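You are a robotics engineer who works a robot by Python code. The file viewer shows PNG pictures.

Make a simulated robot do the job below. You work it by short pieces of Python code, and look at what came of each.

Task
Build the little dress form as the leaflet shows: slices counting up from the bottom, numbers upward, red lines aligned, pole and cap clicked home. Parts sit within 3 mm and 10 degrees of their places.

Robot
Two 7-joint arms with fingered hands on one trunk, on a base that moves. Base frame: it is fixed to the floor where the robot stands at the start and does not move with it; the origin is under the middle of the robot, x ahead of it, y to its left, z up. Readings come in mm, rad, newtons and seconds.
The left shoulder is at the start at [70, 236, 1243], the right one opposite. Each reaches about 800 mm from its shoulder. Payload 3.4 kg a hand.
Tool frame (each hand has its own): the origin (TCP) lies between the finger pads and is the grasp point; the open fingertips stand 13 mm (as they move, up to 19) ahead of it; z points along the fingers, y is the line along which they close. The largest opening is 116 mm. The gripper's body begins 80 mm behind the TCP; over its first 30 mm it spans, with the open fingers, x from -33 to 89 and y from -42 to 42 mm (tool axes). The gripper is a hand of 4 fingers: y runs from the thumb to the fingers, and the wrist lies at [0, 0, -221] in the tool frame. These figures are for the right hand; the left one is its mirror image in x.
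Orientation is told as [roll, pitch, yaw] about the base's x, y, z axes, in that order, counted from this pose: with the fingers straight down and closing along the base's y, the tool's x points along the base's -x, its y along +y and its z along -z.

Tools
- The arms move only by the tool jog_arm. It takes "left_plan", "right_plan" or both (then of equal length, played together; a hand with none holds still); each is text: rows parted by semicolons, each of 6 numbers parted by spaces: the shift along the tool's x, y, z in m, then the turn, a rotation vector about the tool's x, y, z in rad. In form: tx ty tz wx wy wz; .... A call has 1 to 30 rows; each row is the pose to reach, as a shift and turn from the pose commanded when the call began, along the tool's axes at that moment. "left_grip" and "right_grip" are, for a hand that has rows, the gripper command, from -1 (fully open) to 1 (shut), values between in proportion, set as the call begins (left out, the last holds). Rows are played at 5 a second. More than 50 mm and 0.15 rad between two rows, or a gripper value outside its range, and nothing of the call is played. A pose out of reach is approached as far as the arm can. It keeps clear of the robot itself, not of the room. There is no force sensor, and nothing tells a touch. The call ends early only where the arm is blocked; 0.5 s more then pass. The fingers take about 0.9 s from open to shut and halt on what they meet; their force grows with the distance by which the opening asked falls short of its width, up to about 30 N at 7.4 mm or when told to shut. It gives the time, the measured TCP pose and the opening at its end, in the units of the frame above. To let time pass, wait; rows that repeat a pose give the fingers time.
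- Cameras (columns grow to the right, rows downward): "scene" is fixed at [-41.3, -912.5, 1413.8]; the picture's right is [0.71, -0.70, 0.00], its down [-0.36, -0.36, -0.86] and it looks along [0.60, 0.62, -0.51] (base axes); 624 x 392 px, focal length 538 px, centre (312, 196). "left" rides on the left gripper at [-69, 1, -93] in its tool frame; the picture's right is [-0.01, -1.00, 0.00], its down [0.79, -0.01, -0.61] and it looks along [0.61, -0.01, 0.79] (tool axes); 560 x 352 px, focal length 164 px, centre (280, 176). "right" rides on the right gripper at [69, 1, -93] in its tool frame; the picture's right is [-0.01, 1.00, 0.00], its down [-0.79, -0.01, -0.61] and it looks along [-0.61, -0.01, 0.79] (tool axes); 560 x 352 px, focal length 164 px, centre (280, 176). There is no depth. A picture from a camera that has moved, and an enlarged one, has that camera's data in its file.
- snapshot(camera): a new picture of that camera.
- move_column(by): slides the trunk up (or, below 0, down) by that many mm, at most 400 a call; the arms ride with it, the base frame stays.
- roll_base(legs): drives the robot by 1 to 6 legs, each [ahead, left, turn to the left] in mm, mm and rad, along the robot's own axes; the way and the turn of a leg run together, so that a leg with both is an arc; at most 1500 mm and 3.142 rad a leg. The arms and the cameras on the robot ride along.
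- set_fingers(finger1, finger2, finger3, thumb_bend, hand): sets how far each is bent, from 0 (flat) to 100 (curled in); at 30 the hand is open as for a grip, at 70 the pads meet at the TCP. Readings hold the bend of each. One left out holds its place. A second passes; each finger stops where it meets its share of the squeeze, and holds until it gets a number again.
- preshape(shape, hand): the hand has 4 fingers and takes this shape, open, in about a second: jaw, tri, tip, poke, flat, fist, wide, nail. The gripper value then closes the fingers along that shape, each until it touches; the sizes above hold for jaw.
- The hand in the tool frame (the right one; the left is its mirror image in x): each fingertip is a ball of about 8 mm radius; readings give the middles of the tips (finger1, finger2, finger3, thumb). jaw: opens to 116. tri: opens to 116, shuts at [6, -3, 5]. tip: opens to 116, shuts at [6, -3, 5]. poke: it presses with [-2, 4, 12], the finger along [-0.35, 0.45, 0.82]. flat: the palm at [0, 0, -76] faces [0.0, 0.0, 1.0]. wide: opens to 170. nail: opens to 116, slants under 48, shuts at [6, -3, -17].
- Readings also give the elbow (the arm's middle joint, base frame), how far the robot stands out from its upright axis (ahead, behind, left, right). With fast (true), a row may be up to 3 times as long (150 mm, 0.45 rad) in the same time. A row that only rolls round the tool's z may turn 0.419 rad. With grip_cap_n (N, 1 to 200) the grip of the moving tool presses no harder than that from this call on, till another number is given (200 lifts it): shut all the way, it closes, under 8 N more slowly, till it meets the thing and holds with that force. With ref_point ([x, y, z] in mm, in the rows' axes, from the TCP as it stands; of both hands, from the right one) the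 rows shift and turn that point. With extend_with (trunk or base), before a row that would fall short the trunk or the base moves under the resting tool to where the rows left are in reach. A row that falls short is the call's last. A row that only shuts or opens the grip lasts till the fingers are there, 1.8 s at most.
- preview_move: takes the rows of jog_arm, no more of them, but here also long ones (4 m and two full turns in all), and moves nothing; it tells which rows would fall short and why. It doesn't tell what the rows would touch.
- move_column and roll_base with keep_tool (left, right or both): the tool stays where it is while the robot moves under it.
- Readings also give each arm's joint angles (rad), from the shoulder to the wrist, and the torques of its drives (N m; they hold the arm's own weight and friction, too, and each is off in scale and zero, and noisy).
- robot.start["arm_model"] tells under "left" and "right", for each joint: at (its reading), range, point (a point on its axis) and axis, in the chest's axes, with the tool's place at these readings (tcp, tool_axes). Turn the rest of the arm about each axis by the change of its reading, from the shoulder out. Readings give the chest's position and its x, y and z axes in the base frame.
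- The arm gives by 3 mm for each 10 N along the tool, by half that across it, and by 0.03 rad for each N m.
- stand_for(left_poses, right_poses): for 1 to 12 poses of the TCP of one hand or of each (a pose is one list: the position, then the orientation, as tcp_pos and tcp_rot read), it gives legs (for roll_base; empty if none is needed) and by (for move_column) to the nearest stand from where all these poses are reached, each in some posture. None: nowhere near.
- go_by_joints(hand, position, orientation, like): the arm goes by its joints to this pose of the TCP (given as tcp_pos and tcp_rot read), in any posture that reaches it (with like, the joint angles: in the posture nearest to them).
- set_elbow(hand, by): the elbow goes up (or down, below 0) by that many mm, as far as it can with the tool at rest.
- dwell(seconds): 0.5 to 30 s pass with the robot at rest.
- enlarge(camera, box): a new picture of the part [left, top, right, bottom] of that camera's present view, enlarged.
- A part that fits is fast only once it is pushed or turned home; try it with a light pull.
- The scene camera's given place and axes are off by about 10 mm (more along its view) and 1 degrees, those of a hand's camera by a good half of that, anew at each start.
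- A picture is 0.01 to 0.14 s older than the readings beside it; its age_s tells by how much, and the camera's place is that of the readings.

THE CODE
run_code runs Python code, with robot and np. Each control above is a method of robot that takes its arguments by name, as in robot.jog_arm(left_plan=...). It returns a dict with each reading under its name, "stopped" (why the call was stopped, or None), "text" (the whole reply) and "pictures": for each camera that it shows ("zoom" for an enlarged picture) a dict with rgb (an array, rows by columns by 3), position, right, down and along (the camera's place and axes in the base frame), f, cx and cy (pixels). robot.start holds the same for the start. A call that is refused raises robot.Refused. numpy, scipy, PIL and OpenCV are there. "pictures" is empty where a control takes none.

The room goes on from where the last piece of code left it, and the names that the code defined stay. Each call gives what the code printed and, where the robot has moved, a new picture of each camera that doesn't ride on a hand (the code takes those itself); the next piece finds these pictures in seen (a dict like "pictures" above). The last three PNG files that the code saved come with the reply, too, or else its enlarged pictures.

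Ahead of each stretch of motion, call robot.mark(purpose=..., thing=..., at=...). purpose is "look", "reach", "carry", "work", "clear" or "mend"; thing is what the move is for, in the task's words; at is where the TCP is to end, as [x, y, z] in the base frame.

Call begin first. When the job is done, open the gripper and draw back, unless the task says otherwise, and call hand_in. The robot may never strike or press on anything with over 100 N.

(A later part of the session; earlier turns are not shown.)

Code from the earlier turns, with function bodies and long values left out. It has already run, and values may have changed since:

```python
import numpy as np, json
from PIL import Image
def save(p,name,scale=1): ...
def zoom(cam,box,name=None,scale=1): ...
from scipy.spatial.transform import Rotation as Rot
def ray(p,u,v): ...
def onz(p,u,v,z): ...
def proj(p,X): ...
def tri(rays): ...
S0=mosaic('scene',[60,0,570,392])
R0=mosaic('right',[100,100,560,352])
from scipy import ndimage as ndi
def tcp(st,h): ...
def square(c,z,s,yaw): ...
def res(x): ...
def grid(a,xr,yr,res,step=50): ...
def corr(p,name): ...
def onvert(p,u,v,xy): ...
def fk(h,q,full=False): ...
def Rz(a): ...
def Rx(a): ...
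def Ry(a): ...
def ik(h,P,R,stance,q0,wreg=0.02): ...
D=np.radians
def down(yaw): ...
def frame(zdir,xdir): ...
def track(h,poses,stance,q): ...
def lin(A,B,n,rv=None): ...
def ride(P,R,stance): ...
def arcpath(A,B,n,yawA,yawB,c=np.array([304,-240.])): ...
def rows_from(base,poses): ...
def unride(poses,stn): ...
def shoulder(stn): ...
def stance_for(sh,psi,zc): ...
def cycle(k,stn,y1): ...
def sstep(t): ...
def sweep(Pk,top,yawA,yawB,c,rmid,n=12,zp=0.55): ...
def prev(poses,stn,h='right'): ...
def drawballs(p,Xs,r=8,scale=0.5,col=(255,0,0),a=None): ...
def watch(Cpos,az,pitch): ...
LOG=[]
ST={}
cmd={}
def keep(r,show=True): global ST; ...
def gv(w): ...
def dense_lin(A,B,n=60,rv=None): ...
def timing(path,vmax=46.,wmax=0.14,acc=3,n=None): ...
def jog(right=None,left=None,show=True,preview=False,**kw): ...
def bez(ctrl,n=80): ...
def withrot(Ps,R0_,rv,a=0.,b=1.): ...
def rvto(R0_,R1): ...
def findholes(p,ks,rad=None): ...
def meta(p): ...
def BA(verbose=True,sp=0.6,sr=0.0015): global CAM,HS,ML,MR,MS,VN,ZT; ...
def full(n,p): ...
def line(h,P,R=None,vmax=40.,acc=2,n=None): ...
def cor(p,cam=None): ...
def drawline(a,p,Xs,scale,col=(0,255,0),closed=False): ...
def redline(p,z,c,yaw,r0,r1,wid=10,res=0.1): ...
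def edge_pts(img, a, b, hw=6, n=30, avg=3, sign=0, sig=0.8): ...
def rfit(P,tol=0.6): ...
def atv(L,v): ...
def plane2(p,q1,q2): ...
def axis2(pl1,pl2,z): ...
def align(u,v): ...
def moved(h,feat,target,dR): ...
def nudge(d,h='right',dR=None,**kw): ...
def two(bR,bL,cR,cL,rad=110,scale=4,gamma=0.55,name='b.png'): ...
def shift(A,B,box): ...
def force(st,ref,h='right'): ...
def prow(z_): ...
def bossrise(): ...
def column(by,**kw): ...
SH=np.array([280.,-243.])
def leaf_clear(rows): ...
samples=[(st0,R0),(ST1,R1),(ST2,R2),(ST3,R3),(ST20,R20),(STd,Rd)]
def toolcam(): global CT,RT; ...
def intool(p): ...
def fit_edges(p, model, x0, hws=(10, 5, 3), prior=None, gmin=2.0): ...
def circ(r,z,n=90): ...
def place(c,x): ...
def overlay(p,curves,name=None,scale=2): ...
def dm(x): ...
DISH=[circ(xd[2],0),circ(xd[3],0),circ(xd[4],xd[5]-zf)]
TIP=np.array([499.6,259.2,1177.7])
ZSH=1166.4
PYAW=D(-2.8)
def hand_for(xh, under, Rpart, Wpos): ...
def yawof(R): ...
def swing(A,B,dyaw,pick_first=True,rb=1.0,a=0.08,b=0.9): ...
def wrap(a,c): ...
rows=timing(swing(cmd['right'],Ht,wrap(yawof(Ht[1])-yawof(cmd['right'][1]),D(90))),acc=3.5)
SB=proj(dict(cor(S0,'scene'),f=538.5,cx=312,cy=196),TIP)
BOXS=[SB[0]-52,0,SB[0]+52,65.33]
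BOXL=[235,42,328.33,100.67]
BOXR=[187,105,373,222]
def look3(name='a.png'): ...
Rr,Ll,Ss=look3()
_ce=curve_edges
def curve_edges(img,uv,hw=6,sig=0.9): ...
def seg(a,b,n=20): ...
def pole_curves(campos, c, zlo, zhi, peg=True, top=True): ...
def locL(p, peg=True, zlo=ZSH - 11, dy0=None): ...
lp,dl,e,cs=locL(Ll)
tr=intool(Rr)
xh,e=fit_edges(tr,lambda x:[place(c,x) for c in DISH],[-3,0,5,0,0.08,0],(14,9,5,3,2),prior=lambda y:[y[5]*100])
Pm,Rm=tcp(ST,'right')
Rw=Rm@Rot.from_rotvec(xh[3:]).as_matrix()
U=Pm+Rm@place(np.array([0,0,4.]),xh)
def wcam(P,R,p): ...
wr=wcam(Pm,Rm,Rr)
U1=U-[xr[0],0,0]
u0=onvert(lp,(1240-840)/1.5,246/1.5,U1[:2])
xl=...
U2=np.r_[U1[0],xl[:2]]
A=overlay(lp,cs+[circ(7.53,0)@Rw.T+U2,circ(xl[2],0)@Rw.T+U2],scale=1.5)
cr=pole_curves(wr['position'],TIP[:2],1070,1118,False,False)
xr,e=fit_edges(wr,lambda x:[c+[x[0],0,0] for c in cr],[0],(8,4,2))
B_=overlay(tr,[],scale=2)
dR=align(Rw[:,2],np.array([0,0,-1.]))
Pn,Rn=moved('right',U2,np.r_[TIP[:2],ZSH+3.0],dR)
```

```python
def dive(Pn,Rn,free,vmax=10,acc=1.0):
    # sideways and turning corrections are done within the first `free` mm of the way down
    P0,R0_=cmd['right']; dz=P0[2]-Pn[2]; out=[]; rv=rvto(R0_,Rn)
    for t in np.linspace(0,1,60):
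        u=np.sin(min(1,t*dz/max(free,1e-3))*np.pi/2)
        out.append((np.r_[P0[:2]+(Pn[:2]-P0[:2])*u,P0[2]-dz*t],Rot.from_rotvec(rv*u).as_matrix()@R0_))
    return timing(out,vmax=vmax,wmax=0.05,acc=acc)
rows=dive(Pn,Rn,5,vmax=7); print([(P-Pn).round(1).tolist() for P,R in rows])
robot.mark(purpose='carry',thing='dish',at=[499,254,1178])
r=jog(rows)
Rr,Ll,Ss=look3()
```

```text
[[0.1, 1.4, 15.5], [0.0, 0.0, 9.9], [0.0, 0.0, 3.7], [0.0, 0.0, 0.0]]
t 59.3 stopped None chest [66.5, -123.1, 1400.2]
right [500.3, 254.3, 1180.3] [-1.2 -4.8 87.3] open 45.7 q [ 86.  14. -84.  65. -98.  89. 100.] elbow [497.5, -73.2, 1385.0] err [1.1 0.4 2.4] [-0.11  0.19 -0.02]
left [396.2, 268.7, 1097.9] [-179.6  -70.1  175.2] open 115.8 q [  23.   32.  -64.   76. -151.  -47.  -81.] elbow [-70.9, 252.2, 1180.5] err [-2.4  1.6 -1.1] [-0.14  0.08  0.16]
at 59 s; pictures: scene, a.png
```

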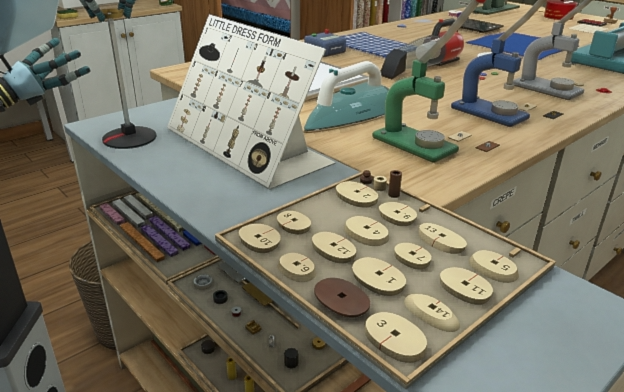

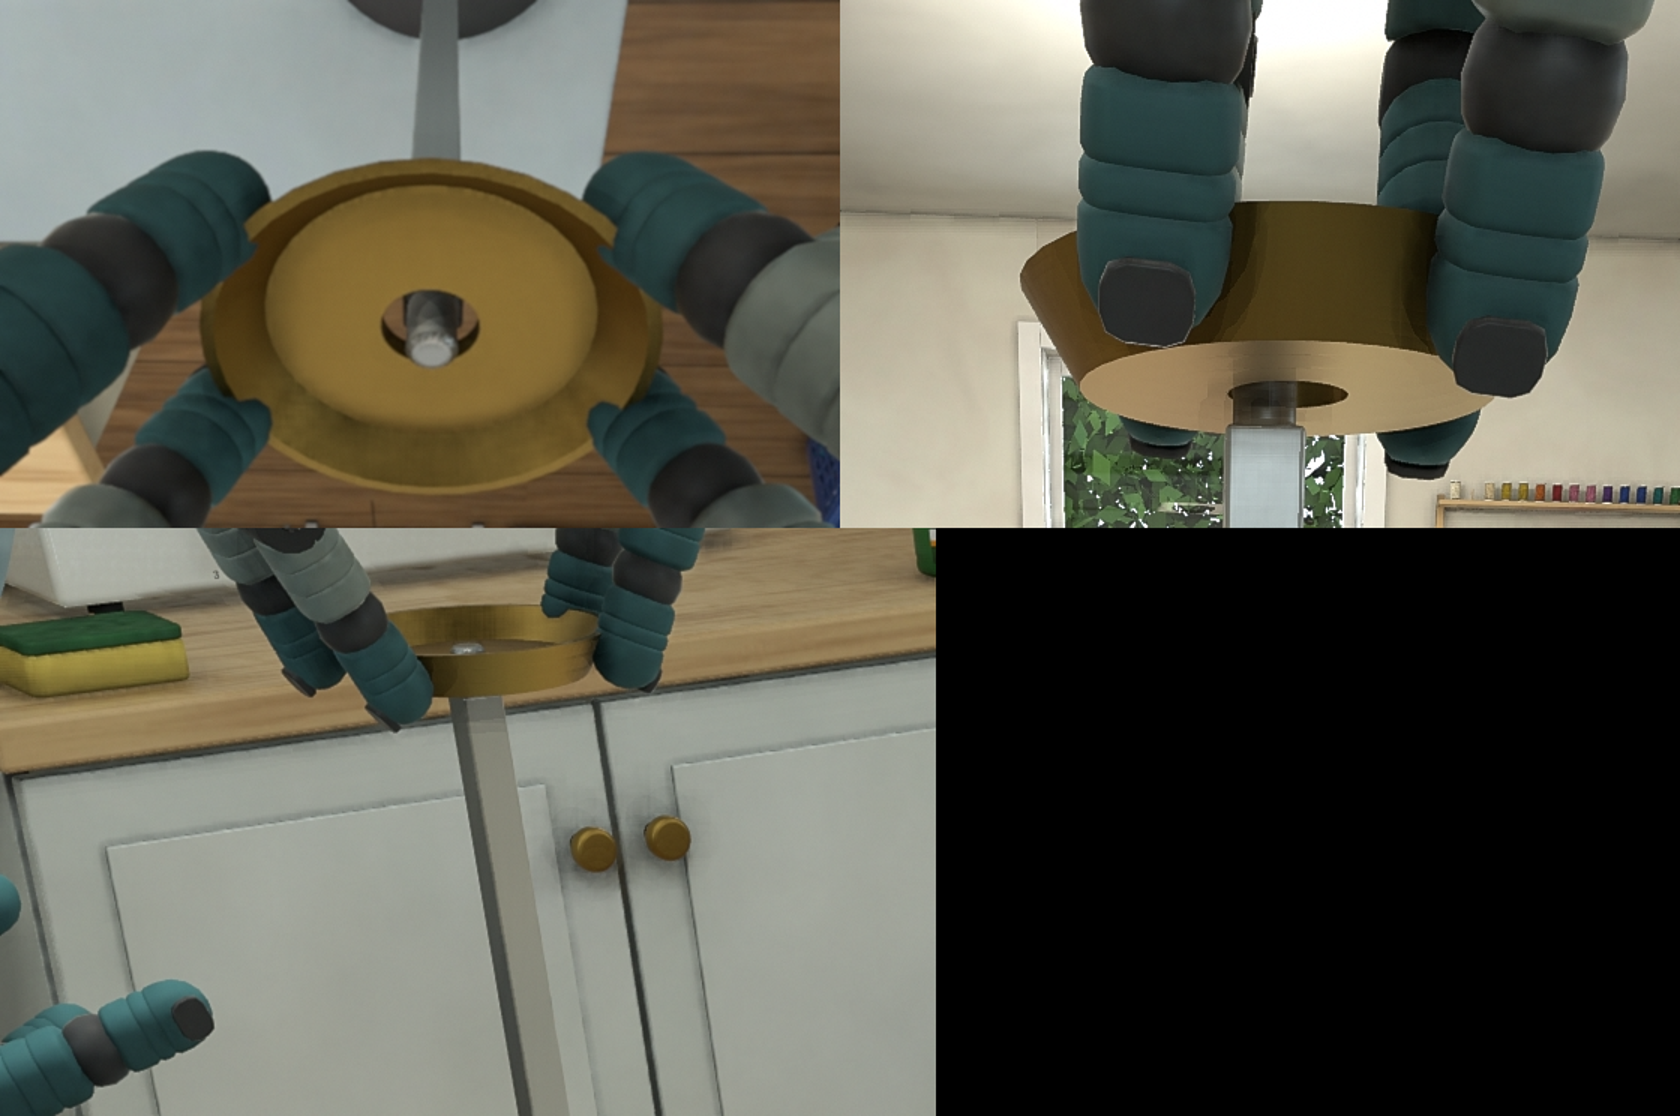

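```python
def dish_meas(Rr,Ll,xh0):
    lp,dl,e0,cs=locL(Ll,peg=False); tr=intool(Rr)
    xh,e=fit_edges(tr,lambda x:[place(c,x) for c in DISH],xh0,(5,3,2),prior=lambda y:[y[5]*100])
    Pm,Rm=tcp(ST,'right'); Rw=Rm@Rot.from_rotvec(xh[3:]).as_matrix(); U=Pm+Rm@place(np.array([0,0,4.]),xh)
    wr=wcam(Pm,Rm,Rr); cr=pole_curves(wr['position'],TIP[:2],1060,1125,False,False)
    xr,e1=fit_edges(wr,lambda x:[c+[x[0],0,0] for c in cr],[1],(8,4,2)); X=U[0]-xr[0]
    m=lambda x:[circ(7.53,0)@Rw.T+[X,x[0],x[1]],circ(26.2,0)@Rw.T+[X,x[0],x[1]]]
    xl,e2=fit_edges(lp,m,U[1:]+[-1.5,1],(14,8,4,2)); V=np.r_[X,xl]
    print('hand',xh[:3].round(2),np.degrees(xh[3:5]).round(1),'lean',np.degrees(Rw[:2,2]).round(1),'readings',(U-TIP).round(2),'vision',(V-TIP).round(2),'fit',np.round([e0,e,e1,e2],2),'left cam',dl)
    overlay(lp,cs+m(xl),'a.png')
    return xh,V,Rw
xh,V,Rw=dish_meas(Rr,Ll,xh)
keep(robot.dwell(seconds=0.5))
Rr,Ll=zoom('right',BOXR),zoom('left',BOXL)
xh,V,Rw=dish_meas(Rr,Ll,xh)
for s,c in LOG[-3:]:
    q=np.array(s['right_joint angles']); P,Rt=fk('right',q); Cx=np.array(s['chest axes']).T
    print(s['right_joint angles'],(Cx@P+s['chest position']-c['right'][0]).round(1),s['right_joint torques'])
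```

```text
hand [-2.99 -0.16  6.31] [-1.4  5.1] lean [-0.2 -0.2] readings [ 1.15 -1.42 -7.43] vision [ 0.25 -2.99 -6.65] fit [0.44 0.19 0.47 0.21] left cam [-0.71   0.633]
t 59.8 stopped None chest [66.5, -123.0, 1400.2]
right [500.2, 254.3, 1180.2] [-1.2 -4.8 87.3] open 45.7 q [ 86.  14. -84.  65. -98.  89. 100.] elbow [497.5, -73.2, 1385.0] err [1.  0.4 2.3] [-0.11  0.19 -0.02]
left [396.2, 268.8, 1097.9] [-179.6  -70.1  175.2] open 115.8 q [  23.   32.  -64.   76. -151.  -47.  -81.] elbow [-70.9, 252.2, 1180.5] err [-2.4  1.7 -1.1] [-0.14  0.08  0.16]
hand [-2.99 -0.16  6.3 ] [-1.3  5.1] lean [-0.2 -0.3] readings [ 1.05 -1.43 -7.52] vision [ 0.53 -3.3  -6.76] fit [0.41 0.19 0.33 0.19] left cam [-0.566  0.711]
[1.536, 0.171, -1.443, 1.009, -1.67, 1.606, 1.681] [-3.4  3.5  0.4] [12.27, 0.34, 4.69, 0.7, -0.07, -0.04, 0.02]
[1.504, 0.241, -1.459, 1.134, -1.707, 1.548, 1.737] [-2.1  0.3  1.6] [12.11, 0.48, 5.18, 0.88, -0.02, -0.05, -0.04]
[1.504, 0.241, -1.459, 1.134, -1.707, 1.55, 1.737] [-2.1  0.   1.5] [12.63, -0.26, 5.19, 0.71, -0.06, -0.01, 0.02]
at 60 s; pictures: scene, a.png
```

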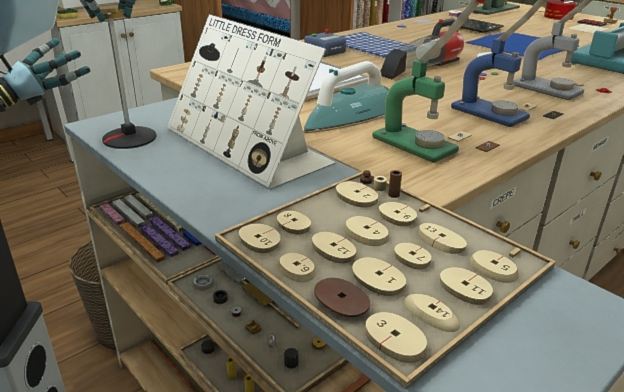

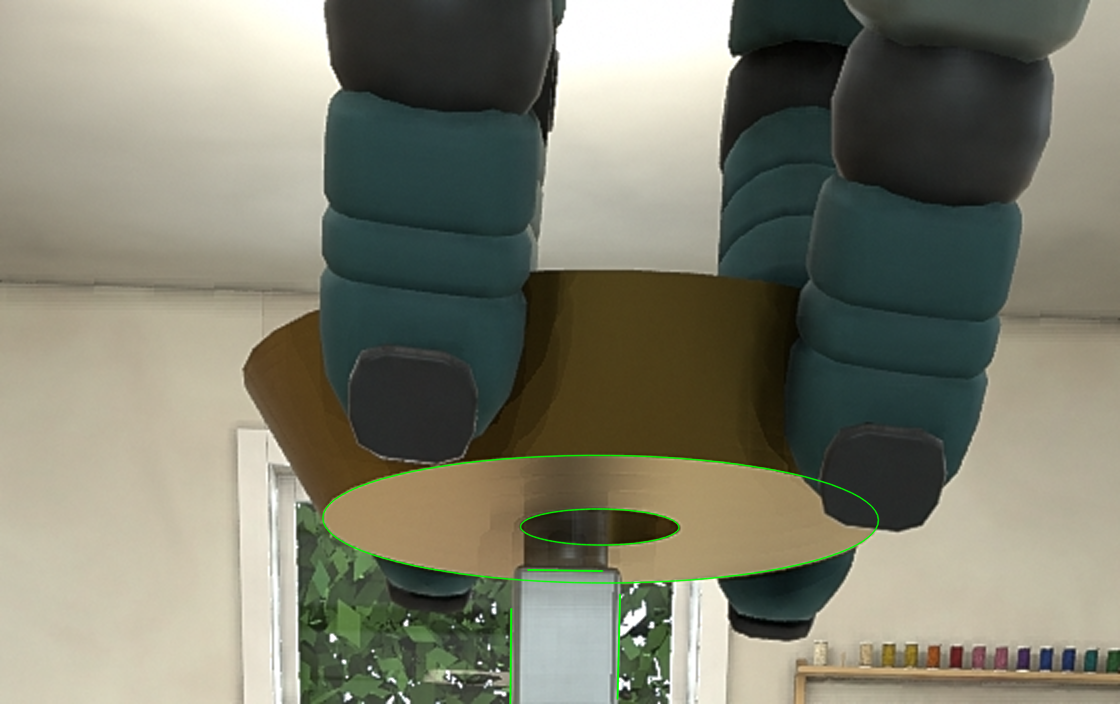

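```python
P,R=cmd['right']; Pn=P+[-0.4,3.15,-3.1]
r=jog([(P+[-0.4,2.6,-1.0],R),(Pn,R)])
Rr,Ll=zoom('right',BOXR),zoom('left',BOXL)
xh,V,Rw=dish_meas(Rr,Ll,xh)
```

```text
t 60.5 stopped None chest [66.5, -122.9, 1400.2]
right [499.2, 256.7, 1176.3] [-1.2 -4.8 87.3] open 45.8 q [ 86.  13. -84.  64. -98.  88.  99.] elbow [496.3, -68.5, 1386.5] err [ 0.4 -0.4  1.5] [-0.11  0.19 -0.02]
left [396.2, 268.9, 1097.8] [-179.6  -70.1  175.2] open 115.8 q [  23.   32.  -64.   76. -151.  -47.  -81.] elbow [-70.9, 252.2, 1180.5] err [-2.4  1.8 -1.2] [-0.14  0.08  0.16]
hand [-3.   -0.16  6.28] [-1.4  5. ] lean [-0.2 -0.2] readings [  0.04   0.98 -11.4 ] vision [  0.3   -0.19 -11.95] fit [0.35 0.16 0.09 0.12] left cam [-0.612  2.432]
at 60 s; pictures: scene, a.png
```

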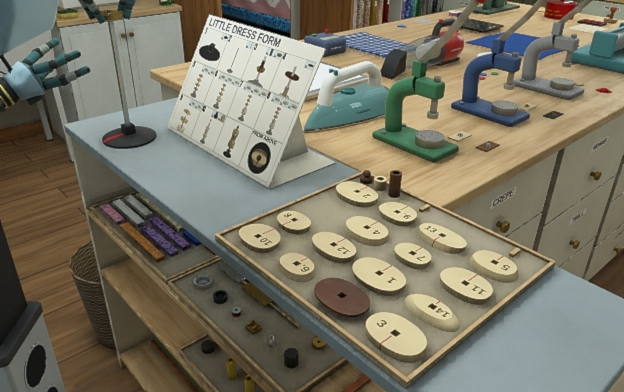

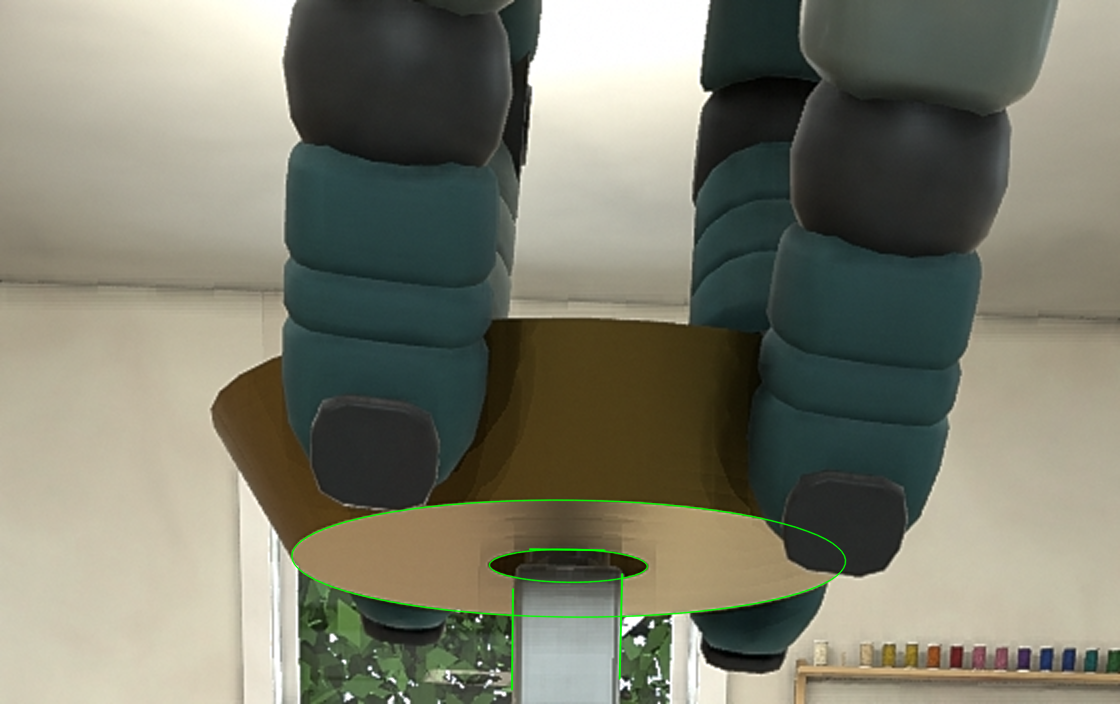

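```python
P,R=cmd['right']; refd=dict(ST)
r=jog([(P+[-0.2,0.1,-2],R),(P+[-0.2,0.1,-5],R),(P+[-0.2,0.1,-8],R)]); print(force(ST,refd))
Rr,Ll,Ss=look3()
xh,e=fit_edges(intool(Rr),lambda x:[place(c,x) for c in DISH],xh,(8,5,3,2),prior=lambda y:[y[5]*100]); print(xh[:3],np.degrees(xh[3:]),e)
```

```text
t 61.4 stopped None chest [66.7, -123.1, 1400.2]
right [498.0, 257.3, 1167.3] [-1.2 -4.8 87.3] open 45.7 q [ 85.  13. -84.  64. -98.  87.  99.] elbow [497.6, -69.5, 1379.8] err [-0.6  0.1  0.5] [-0.11  0.19 -0.02]
left [396.4, 268.6, 1097.9] [-179.6  -70.1  175.2] open 115.8 q [  23.   32.  -64.   76. -151.  -47.  -81.] elbow [-70.9, 252.2, 1180.5] err [-2.2  1.5 -1.1] [-0.14  0.08  0.16]
[-0.645 -0.222  0.089]
[-3.123 -0.195  6.106] [-1.03   4.62   0.013] 0.14073314832762407
at 61 s; pictures: scene, a.png
```

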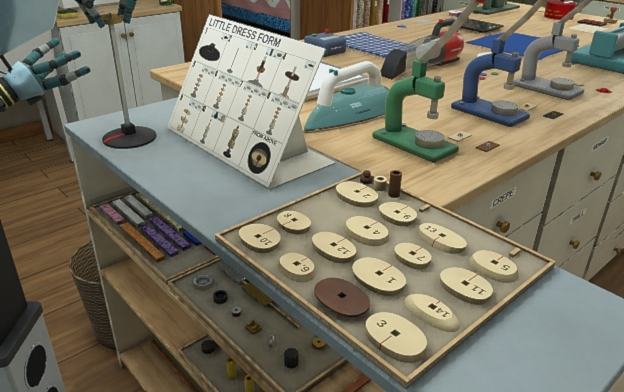

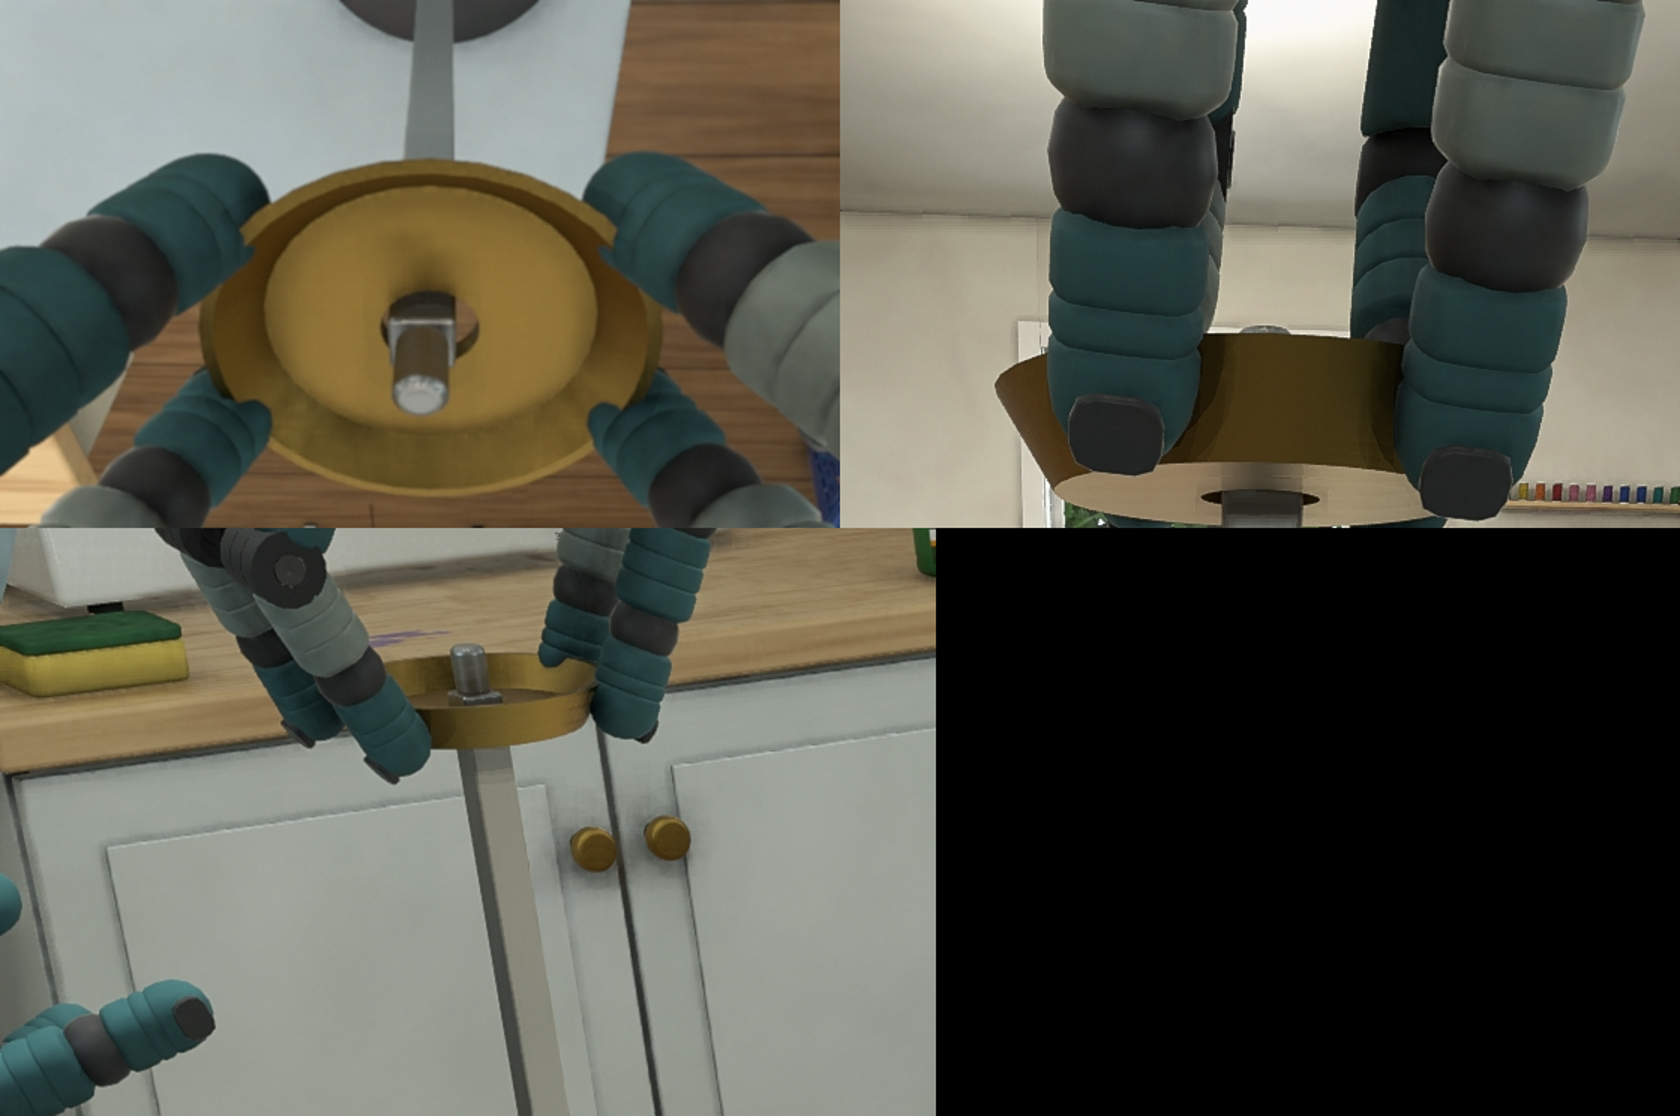

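```python
P,R=cmd['right']
robot.mark(purpose='carry',thing='dish',at=[499,257,1110])
r=jog(dive(np.r_[P[0]+0.7,P[1],1110.],R,10,vmax=22,acc=1.5)); print(force(ST,refd))
a=robot.snapshot(camera='left')['pictures']['left']; save(a,'a.png',2)
b=zoom('left',[210,30,350,118],'b.png',2)
```

```text
t 62.7 stopped None chest [66.5, -123.1, 1400.2]
right [499.3, 257.5, 1112.1] [-1.4 -5.1 87.3] open 46.0 q [  80.   12.  -87.   62. -101.   82.   98.] elbow [489.5, -69.1, 1354.3] err [-0.   0.3  2.1] [ 0.16 -0.06 -0.04]
left [396.2, 268.7, 1097.9] [-179.6  -70.1  175.2] open 115.8 q [  23.   32.  -64.   76. -151.  -47.  -81.] elbow [-70.9, 252.2, 1180.5] err [-2.4  1.6 -1.1] [-0.14  0.08  0.16]
[ 0.102 -0.016 -0.108]
at 63 s; pictures: scene, a.png, b.png
```

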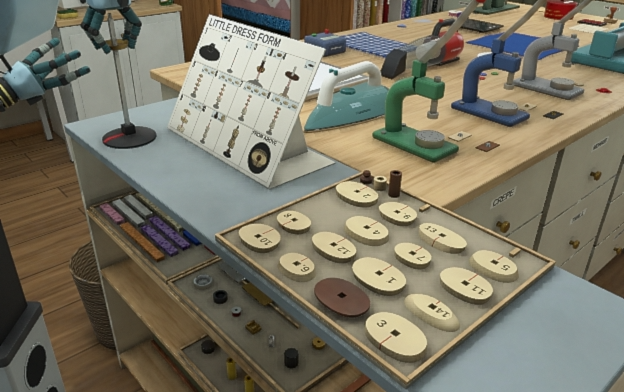

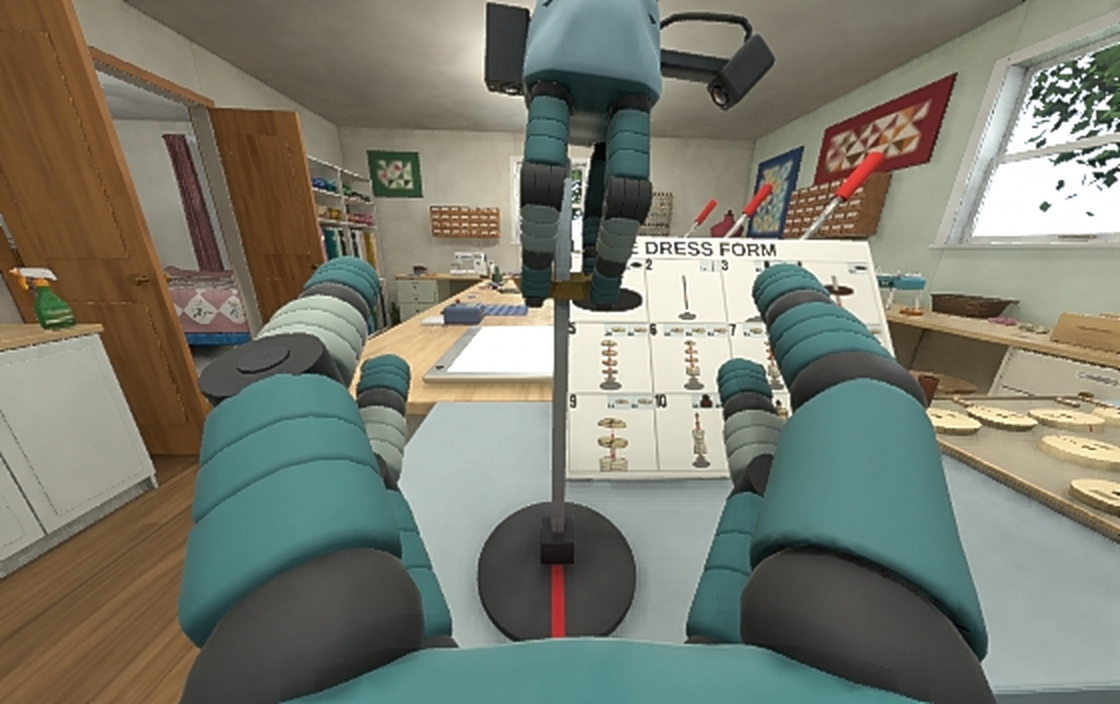

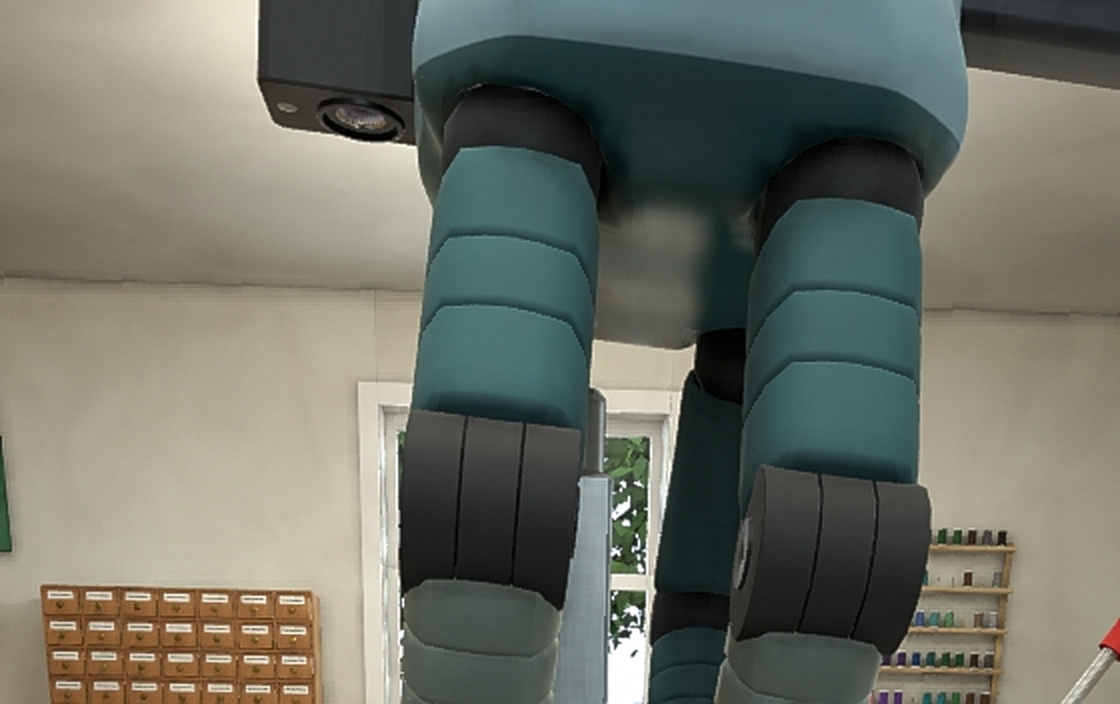

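```python
def back(B,dyaw,rb=1.0,ztop=1205,hold=1,acc=3):
    # up off the pole, then round to B
    A=cmd['right']; Pk=B[0]; Tp=np.r_[A[0][:2],max(ztop,A[0][2]+25)]
    th=np.degrees(np.arctan2(*(Pk[:2]-SH)[::-1]))
    ctrl=[Pk,Pk+[0,0,45],np.r_[Pk[:2],max(1030,Pk[2]+90)]]
    if th<-30: ctrl+=[[SH[0]+400*rb,-340,1170]]
    elif Pk[0]<560: ctrl+=[[SH[0]+360*rb,-280,1150]]
    ctrl+=[[SH[0]+355*rb,-50,1245],Tp+[8,-25,40],Tp+[0,0,5],(Tp+A[0])/2,A[0]]
    Ps=bez(ctrl,220)[::-1]
    s=np.r_[0,np.cumsum(np.linalg.norm(np.diff(Ps,axis=0),axis=1))]; a=(Tp[2]-A[0][2]-5)/s[-1]; s/=s[-1]
    tilt=rvto(Rz(dyaw)@A[1],B[1]); u=np.clip((s-a)/(0.93-a),0,1)
    path=[(p,Rot.from_rotvec(tilt*t).as_matrix()@Rz(dyaw*t)@A[1]) for p,t in zip(Ps,u)]
    return [A]*hold+timing(path,vmax=48,wmax=0.145,acc=acc)
Rg=down(D(-2.8)); Gs=np.array([738.9,-370.2,928.])-Rg@[19,0,5]; print(Gs)
rows=back((Gs+[0,0,28],Rg),wrap(D(-2.8)-yawof(cmd['right'][1]),D(-90))); print(len(rows),leaf_clear(rows))
print(np.array([P for P,R in rows]).round().tolist()); print(jog(rows,preview=True))
```

```text
[ 757.877 -371.128  933.   ]
23 5.0236292163039735
[[499.0, 257.0, 1110.0], [499.0, 257.0, 1122.0], [499.0, 257.0, 1150.0], [500.0, 255.0, 1192.0], [508.0, 234.0, 1229.0], [526.0, 193.0, 1239.0], [544.0, 151.0, 1242.0], [563.0, 109.0, 1242.0], [581.0, 67.0, 1239.0], [599.0, 26.0, 1233.0], [617.0, -15.0, 1224.0], [634.0, -56.0, 1213.0], [651.0, -96.0, 1198.0], [666.0, -136.0, 1182.0], [682.0, -174.0, 1163.0], [697.0, -212.0, 1142.0], [711.0, -250.0, 1120.0], [725.0, -286.0, 1096.0], [739.0, -321.0, 1070.0], [751.0, -352.0, 1038.0], [757.0, -369.0, 1000.0], [758.0, -371.0, 973.0], [758.0, -371.0, 961.0]]
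every row is in reach
right fingertips at the last pose, as now bent (base frame): [[741.0, -342.0, 957.0], [779.0, -340.0, 957.0], [776.0, -405.0, 957.0], [738.0, -399.0, 957.0]]
at 63 s; pictures: scene
```

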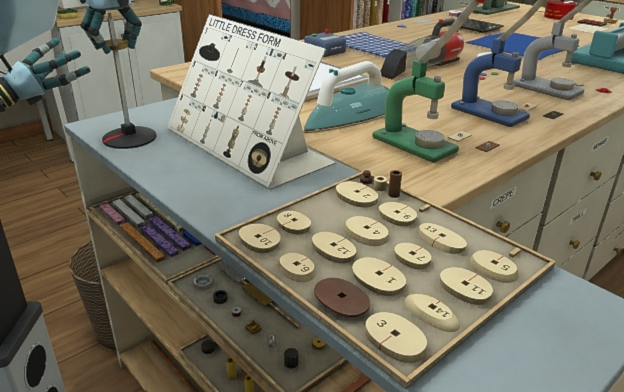

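```python
s0=full('S',S0); r0=full('R',R0)
print('press base',tri([ray(s0,2*938,2*398),ray(r0,2*697,2*484)]),tri([ray(s0,2*1124,2*478),ray(r0,2*555,2*484)]),'head',tri([ray(s0,2*1118,2*348),ray(r0,2*597,2*567)]))
def vias(Pk,rb=1.0):
    th=np.degrees(np.arctan2(*(Pk[:2]-SH)[::-1])); c=[]
    if Pk[0]>620: c+=[[0.5*(Pk[0]+660),min(-300,0.5*(Pk[1]-230)),1200]]
    elif th<-30: c+=[[SH[0]+370*rb,-340,1160]]
    elif Pk[0]<560: c+=[[SH[0]+340*rb,-280,1140]]
    return c+[[SH[0]+345*rb,-50,1250]]
def swing(A,B,dyaw,rb=1.0,a=0.08,b=0.9):
    Pk,Tp=A[0],B[0]
    Ps=bez([Pk,Pk+[0,0,55],Pk+[0,0,130]]+vias(Pk,rb)+[Tp+[10,-25,42],Tp+[0,0,20],Tp],200)
    s=np.r_[0,np.cumsum(np.linalg.norm(np.diff(Ps,axis=0),axis=1))]; s/=s[-1]
    tilt=rvto(Rz(dyaw)@A[1],B[1]); u=np.clip((s-a)/(b-a),0,1)
    return [(p,Rot.from_rotvec(tilt*t).as_matrix()@Rz(dyaw*t)@A[1]) for p,t in zip(Ps,u)]
def back(B,dyaw,rb=1.0,ztop=1205,hold=1,acc=3):
    A=cmd['right']; Pk=B[0]; Tp=np.r_[A[0][:2],max(ztop,A[0][2]+25)]
    Ps=bez([Pk,Pk+[0,0,45],np.r_[Pk[:2],max(1030,Pk[2]+90)]]+vias(Pk,rb)+[Tp+[8,-25,40],Tp+[0,0,5],(Tp+A[0])/2,A[0]],220)[::-1]
    s=np.r_[0,np.cumsum(np.linalg.norm(np.diff(Ps,axis=0),axis=1))]; a=(Tp[2]-A[0][2]+5)/s[-1]; s/=s[-1]
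    tilt=rvto(Rz(dyaw)@A[1],B[1]); u=np.clip((s-a)/(0.94-a),0,1)
    path=[(p,Rot.from_rotvec(tilt*t).as_matrix()@Rz(dyaw*t)@A[1]) for p,t in zip(Ps,u)]
    return [A]*hold+timing(path,vmax=48,wmax=0.145,acc=acc)
rows=back((Gs+[0,0,28],Rg),wrap(D(-2.8)-yawof(cmd['right'][1]),D(-90))); print(len(rows),leaf_clear(rows))
print(np.array([P for P,R in rows]).round().tolist()); print(jog(rows,preview=True))
```

```text
press base (array([ 941.335, -143.757,  889.851]), [np.float64(4.843068389246013), np.float64(4.843068389246294)]) (array([ 929.226, -336.755,  892.098]), [np.float64(1.3794658686214822), np.float64(1.3794658686218044)]) head (array([ 981.511, -284.453,  969.144]), [np.float64(0.31541892960661105), np.float64(0.3154189296067913)])
24 37.54197213598859
[[499.0, 257.0, 1110.0], [499.0, 257.0, 1122.0], [499.0, 257.0, 1150.0], [500.0, 255.0, 1192.0], [508.0, 233.0, 1229.0], [524.0, 192.0, 1240.0], [542.0, 150.0, 1244.0], [559.0, 108.0, 1245.0], [576.0, 65.0, 1246.0], [593.0, 23.0, 1245.0], [610.0, -20.0, 1243.0], [626.0, -63.0, 1239.0], [642.0, -105.0, 1234.0], [657.0, -148.0, 1227.0], [672.0, -190.0, 1217.0], [687.0, -231.0, 1203.0], [703.0, -269.0, 1184.0], [718.0, -304.0, 1158.0], [732.0, -331.0, 1124.0], [744.0, -352.0, 1085.0], [754.0, -365.0, 1043.0], [758.0, -371.0, 1001.0], [758.0, -371.0, 973.0], [758.0, -371.0, 961.0]]
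every row is in reach
right fingertips at the last pose, as now bent (base frame): [[741.0, -342.0, 957.0], [779.0, -340.0, 957.0], [776.0, -405.0, 957.0], [738.0, -399.0, 957.0]]
at 63 s; pictures: scene
```

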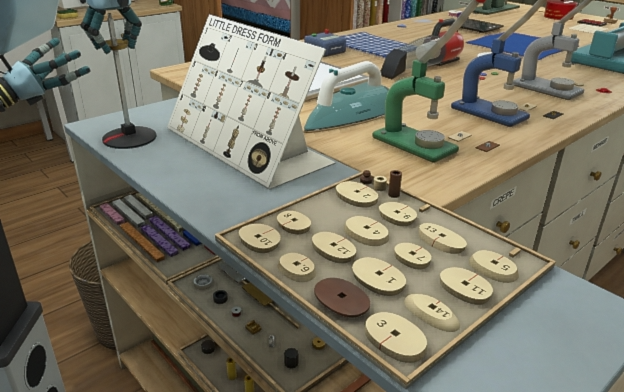

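```python
robot.mark(purpose='clear',thing='dish',at=[499,257,1110])
r=jog([cmd['right']],right_grip=gv(64))
b=zoom('left',[220,215,340,320],'b.png',2)
c=zoom('scene',[80,95,184,160.3],'c.png',2)
```

```text
t 63.8 stopped None chest [66.4, -123.1, 1400.2]
right [499.4, 257.5, 1112.5] [-1.5 -5.  87.3] open 63.5 q [  80.   12.  -87.   62. -101.   82.   99.] elbow [489.5, -69.1, 1354.3] err [0.1 0.3 2.5] [ 0.1  -0.17 -0.05]
left [396.2, 268.7, 1097.9] [-179.6  -70.1  175.2] open 115.8 q [  23.   32.  -64.   76. -151.  -47.  -81.] elbow [-70.9, 252.2, 1180.5] err [-2.4  1.6 -1.1] [-0.14  0.08  0.16]
at 64 s; pictures: scene, b.png, c.png
```

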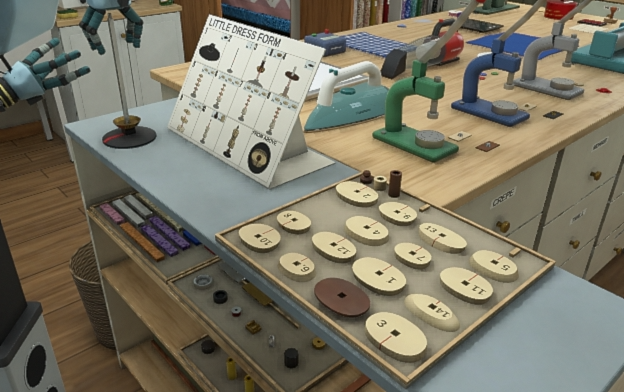

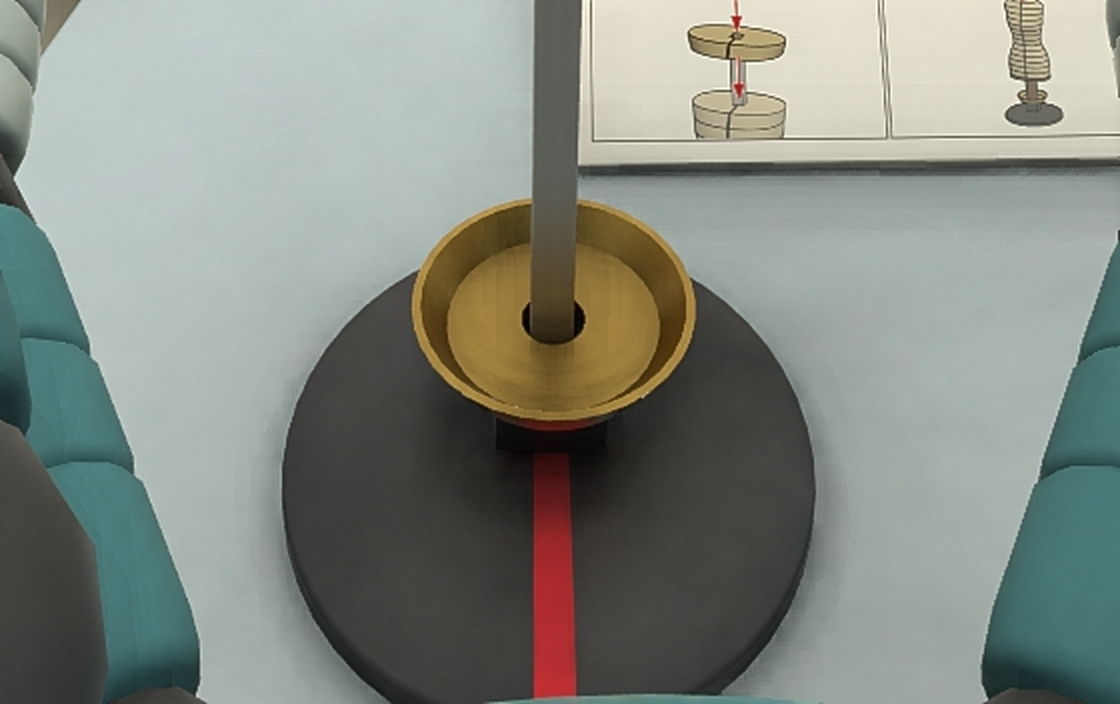

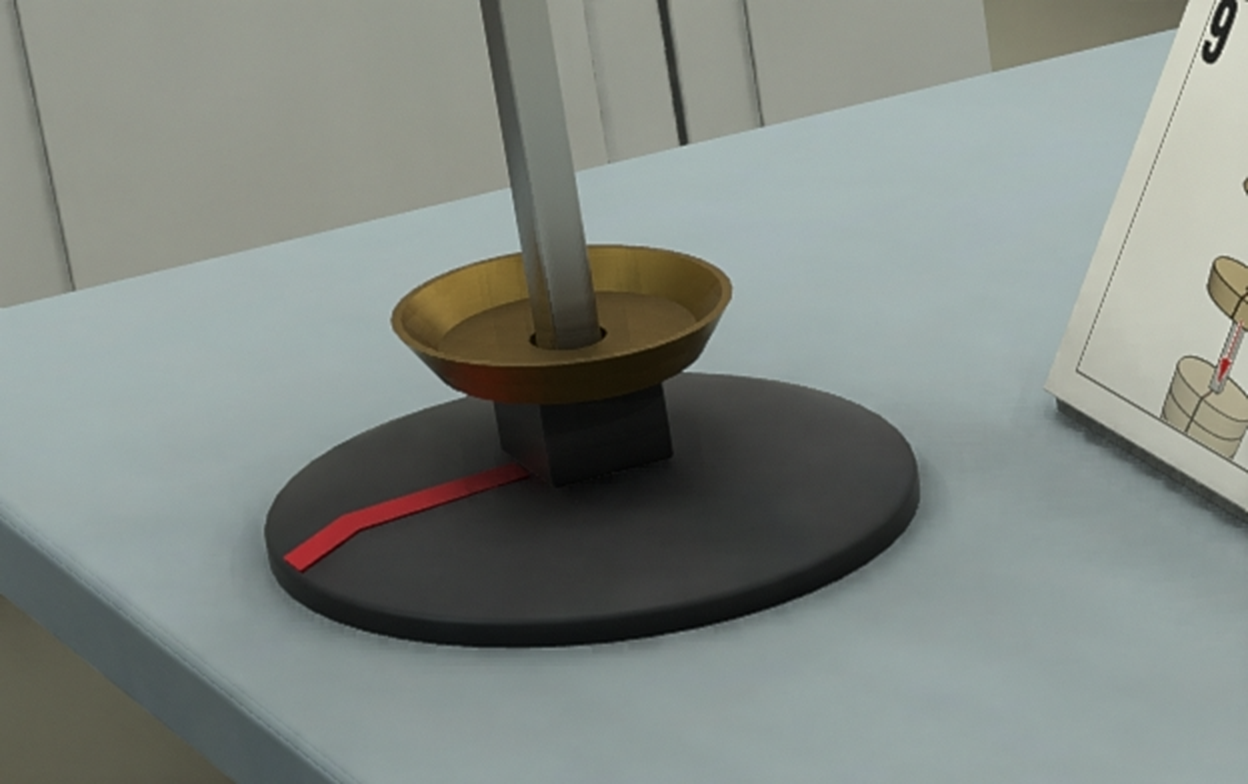

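```python
rows=rows[1:]
robot.mark(purpose='reach',thing='sleeve',at=[758,-371,961])
r=jog(rows,right_grip=gv(36))
Rs=zoom('right',[200,70,340,158],'a.png',2); samples.append((dict(ST),Rs))
```

```text
t 69.7 stopped None chest [67.1, -125.8, 1399.1]
right [757.4, -371.3, 961.3] [-0.1  0.  -2.5] open 36.4 q [  67.   83. -113.   57.  -63.   51.  103.] elbow [509.4, -392.5, 1364.4] err [-0.5 -0.2  0.3] [-0.06  0.    0.34]
left [398.3, 266.4, 1098.9] [-179.9  -70.   175.2] open 115.8 q [  23.   32.  -64.   76. -150.  -47.  -81.] elbow [-70.0, 249.9, 1180.6] err [-0.3 -0.7 -0.1] [-0.05 -0.04 -0.05]
at 70 s; pictures: scene, a.png
```

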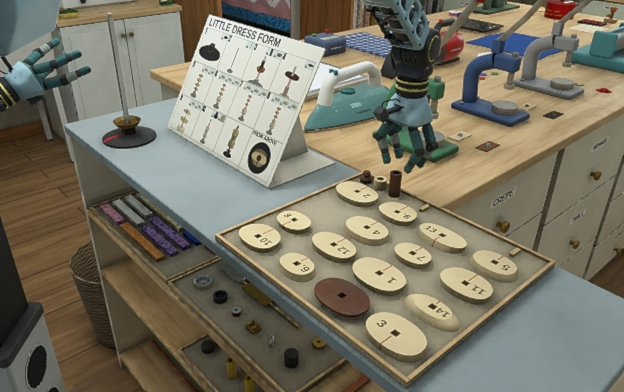

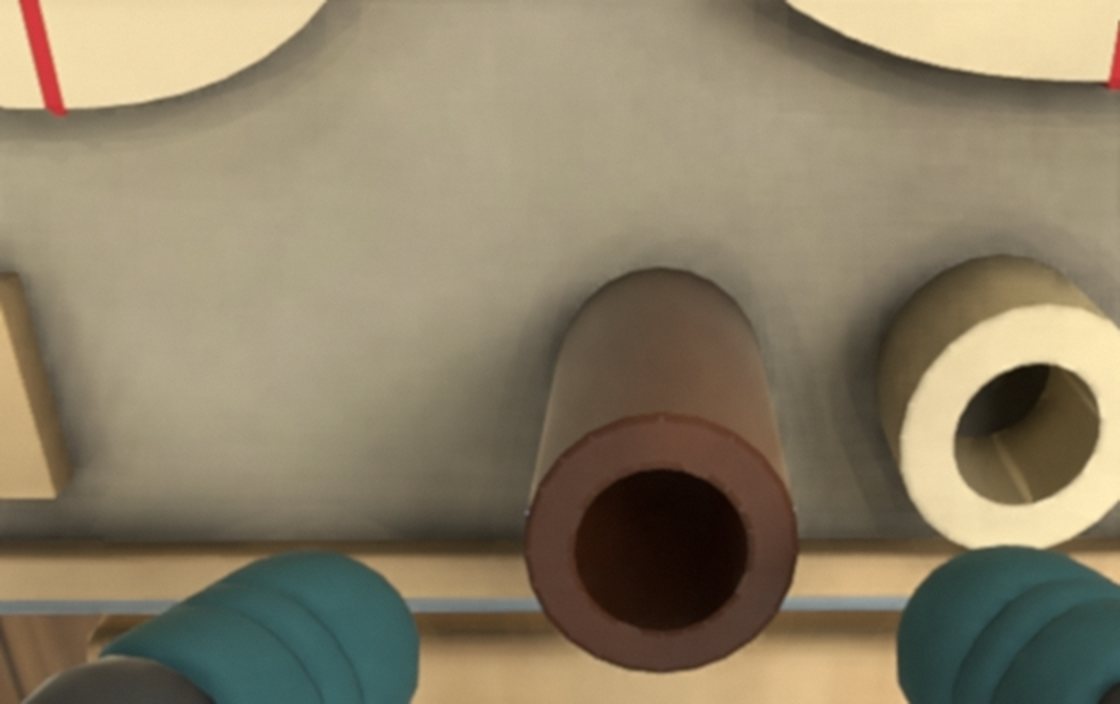

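```python
ts=intool(Rs); Pm,Rm=tcp(ST,'right'); zt_=Pm[2]-937.9
c0=onz(ts,662/2,545/2,zt_); print(c0)
def sm(x): return [circ(x[2],zt_)+[x[0],x[1],0],circ(x[3],zt_)+[x[0],x[1],0]]
xs,e=fit_edges(ts,sm,[c0[0],c0[1],7.4,11.5],(6,3,2)); print(xs,e,Pm+Rm@[xs[0],xs[1],zt_])
bot=circ(xs[3],0)[list(range(-20,21))]
xb,e=fit_edges(ts,lambda x:[bot+[xs[0],xs[1],x[0]]],[zt_+50],(6,3,2)); print('length',xb-zt_,e)
zn=Pm[2]-909.4; c1=onz(ts,1028/2,432/2,zn)
xn,e=fit_edges(ts,lambda x:[circ(x[2],zn)+[x[0],x[1],0],circ(x[3],zn)+[x[0],x[1],0]],[c1[0],c1[1],7.4,13],(6,3,2)); print('neck',xn,e,Pm+Rm@[xn[0],xn[1],zn])
overlay(ts,sm(xs)+[circ(xs[3],xb[0])+[xs[0],xs[1],0],circ(xn[2],zn)+[xn[0],xn[1],0],circ(xn[3],zn)+[xn[0],xn[1],0]],'a.png')
print(ST['right_fingertips'])
```

```text
[18.465  0.324 23.4  ]
[17.753  0.247  7.529 11.958] 0.2160611554161545 [ 739.673 -370.313  937.9  ]
length [49.422] 0.24695228374944225
neck [17.566 38.454  7.483 13.05 ] 0.07789779356369292 [ 741.501 -332.179  909.362]
[[19.4, 25.3, 3.7], [-18.4, 26.2, 5.7], [-18.6, -26.2, 4.6], [18.9, -26.4, 3.8]]
at 70 s; pictures: a.png
```

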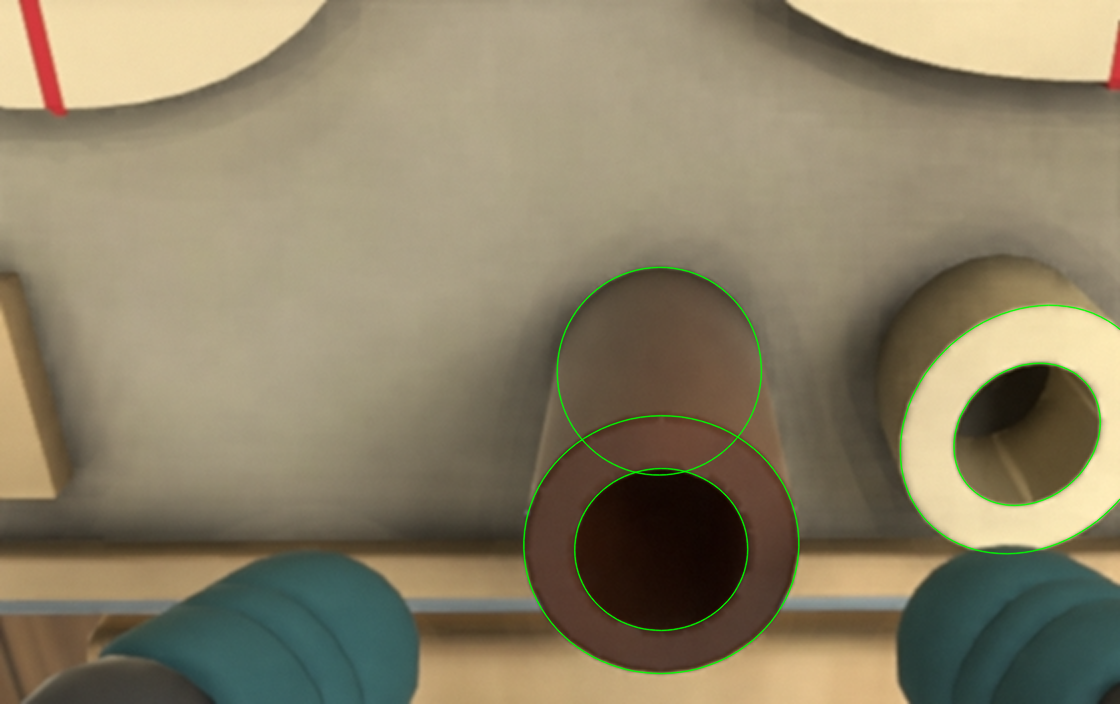

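```python
P,R=cmd['right']; Pn=P+R@[xs[0]-18.8,xs[1],0]+[0,0,-29]
robot.mark(purpose='reach',thing='sleeve',at=[759,-371,932])
r=jog(dive(Pn,R,12,vmax=16,acc=1.2))
BOXT=[210,90,350,178]
Rs=zoom('right',BOXT); ts=intool(Rs)
SLV=[circ(7.53,0),circ(11.96,0),circ(11.96,49.4)[list(range(-14,15))]]
xh,e=fit_edges(ts,lambda x:[place(c,np.r_[x,0,0,0]) for c in SLV],[18.8,0,-5.5],(12,6,3,2)); print(xh,e); overlay(ts,[place(c,np.r_[xh,0,0,0]) for c in SLV],'a.png')
```

```text
t 70.8 stopped None chest [67.0, -125.8, 1399.1]
right [758.6, -368.7, 931.9] [-0.1  0.1 -2.5] open 36.4 q [  60.   76. -113.   48.  -54.   48.   98.] elbow [516.6, -370.5, 1345.8] err [-0.3  2.2 -0.1] [-0.05  0.12  0.34]
left [398.0, 266.2, 1098.9] [-179.9  -70.   175.2] open 115.8 q [  23.   32.  -64.   76. -150.  -47.  -81.] elbow [-70.0, 249.9, 1180.6] err [-0.6 -0.9 -0.1] [-0.05 -0.04 -0.05]
[19.248 -1.321 -6.415] 0.20033618312777998
at 71 s; pictures: scene, a.png
```

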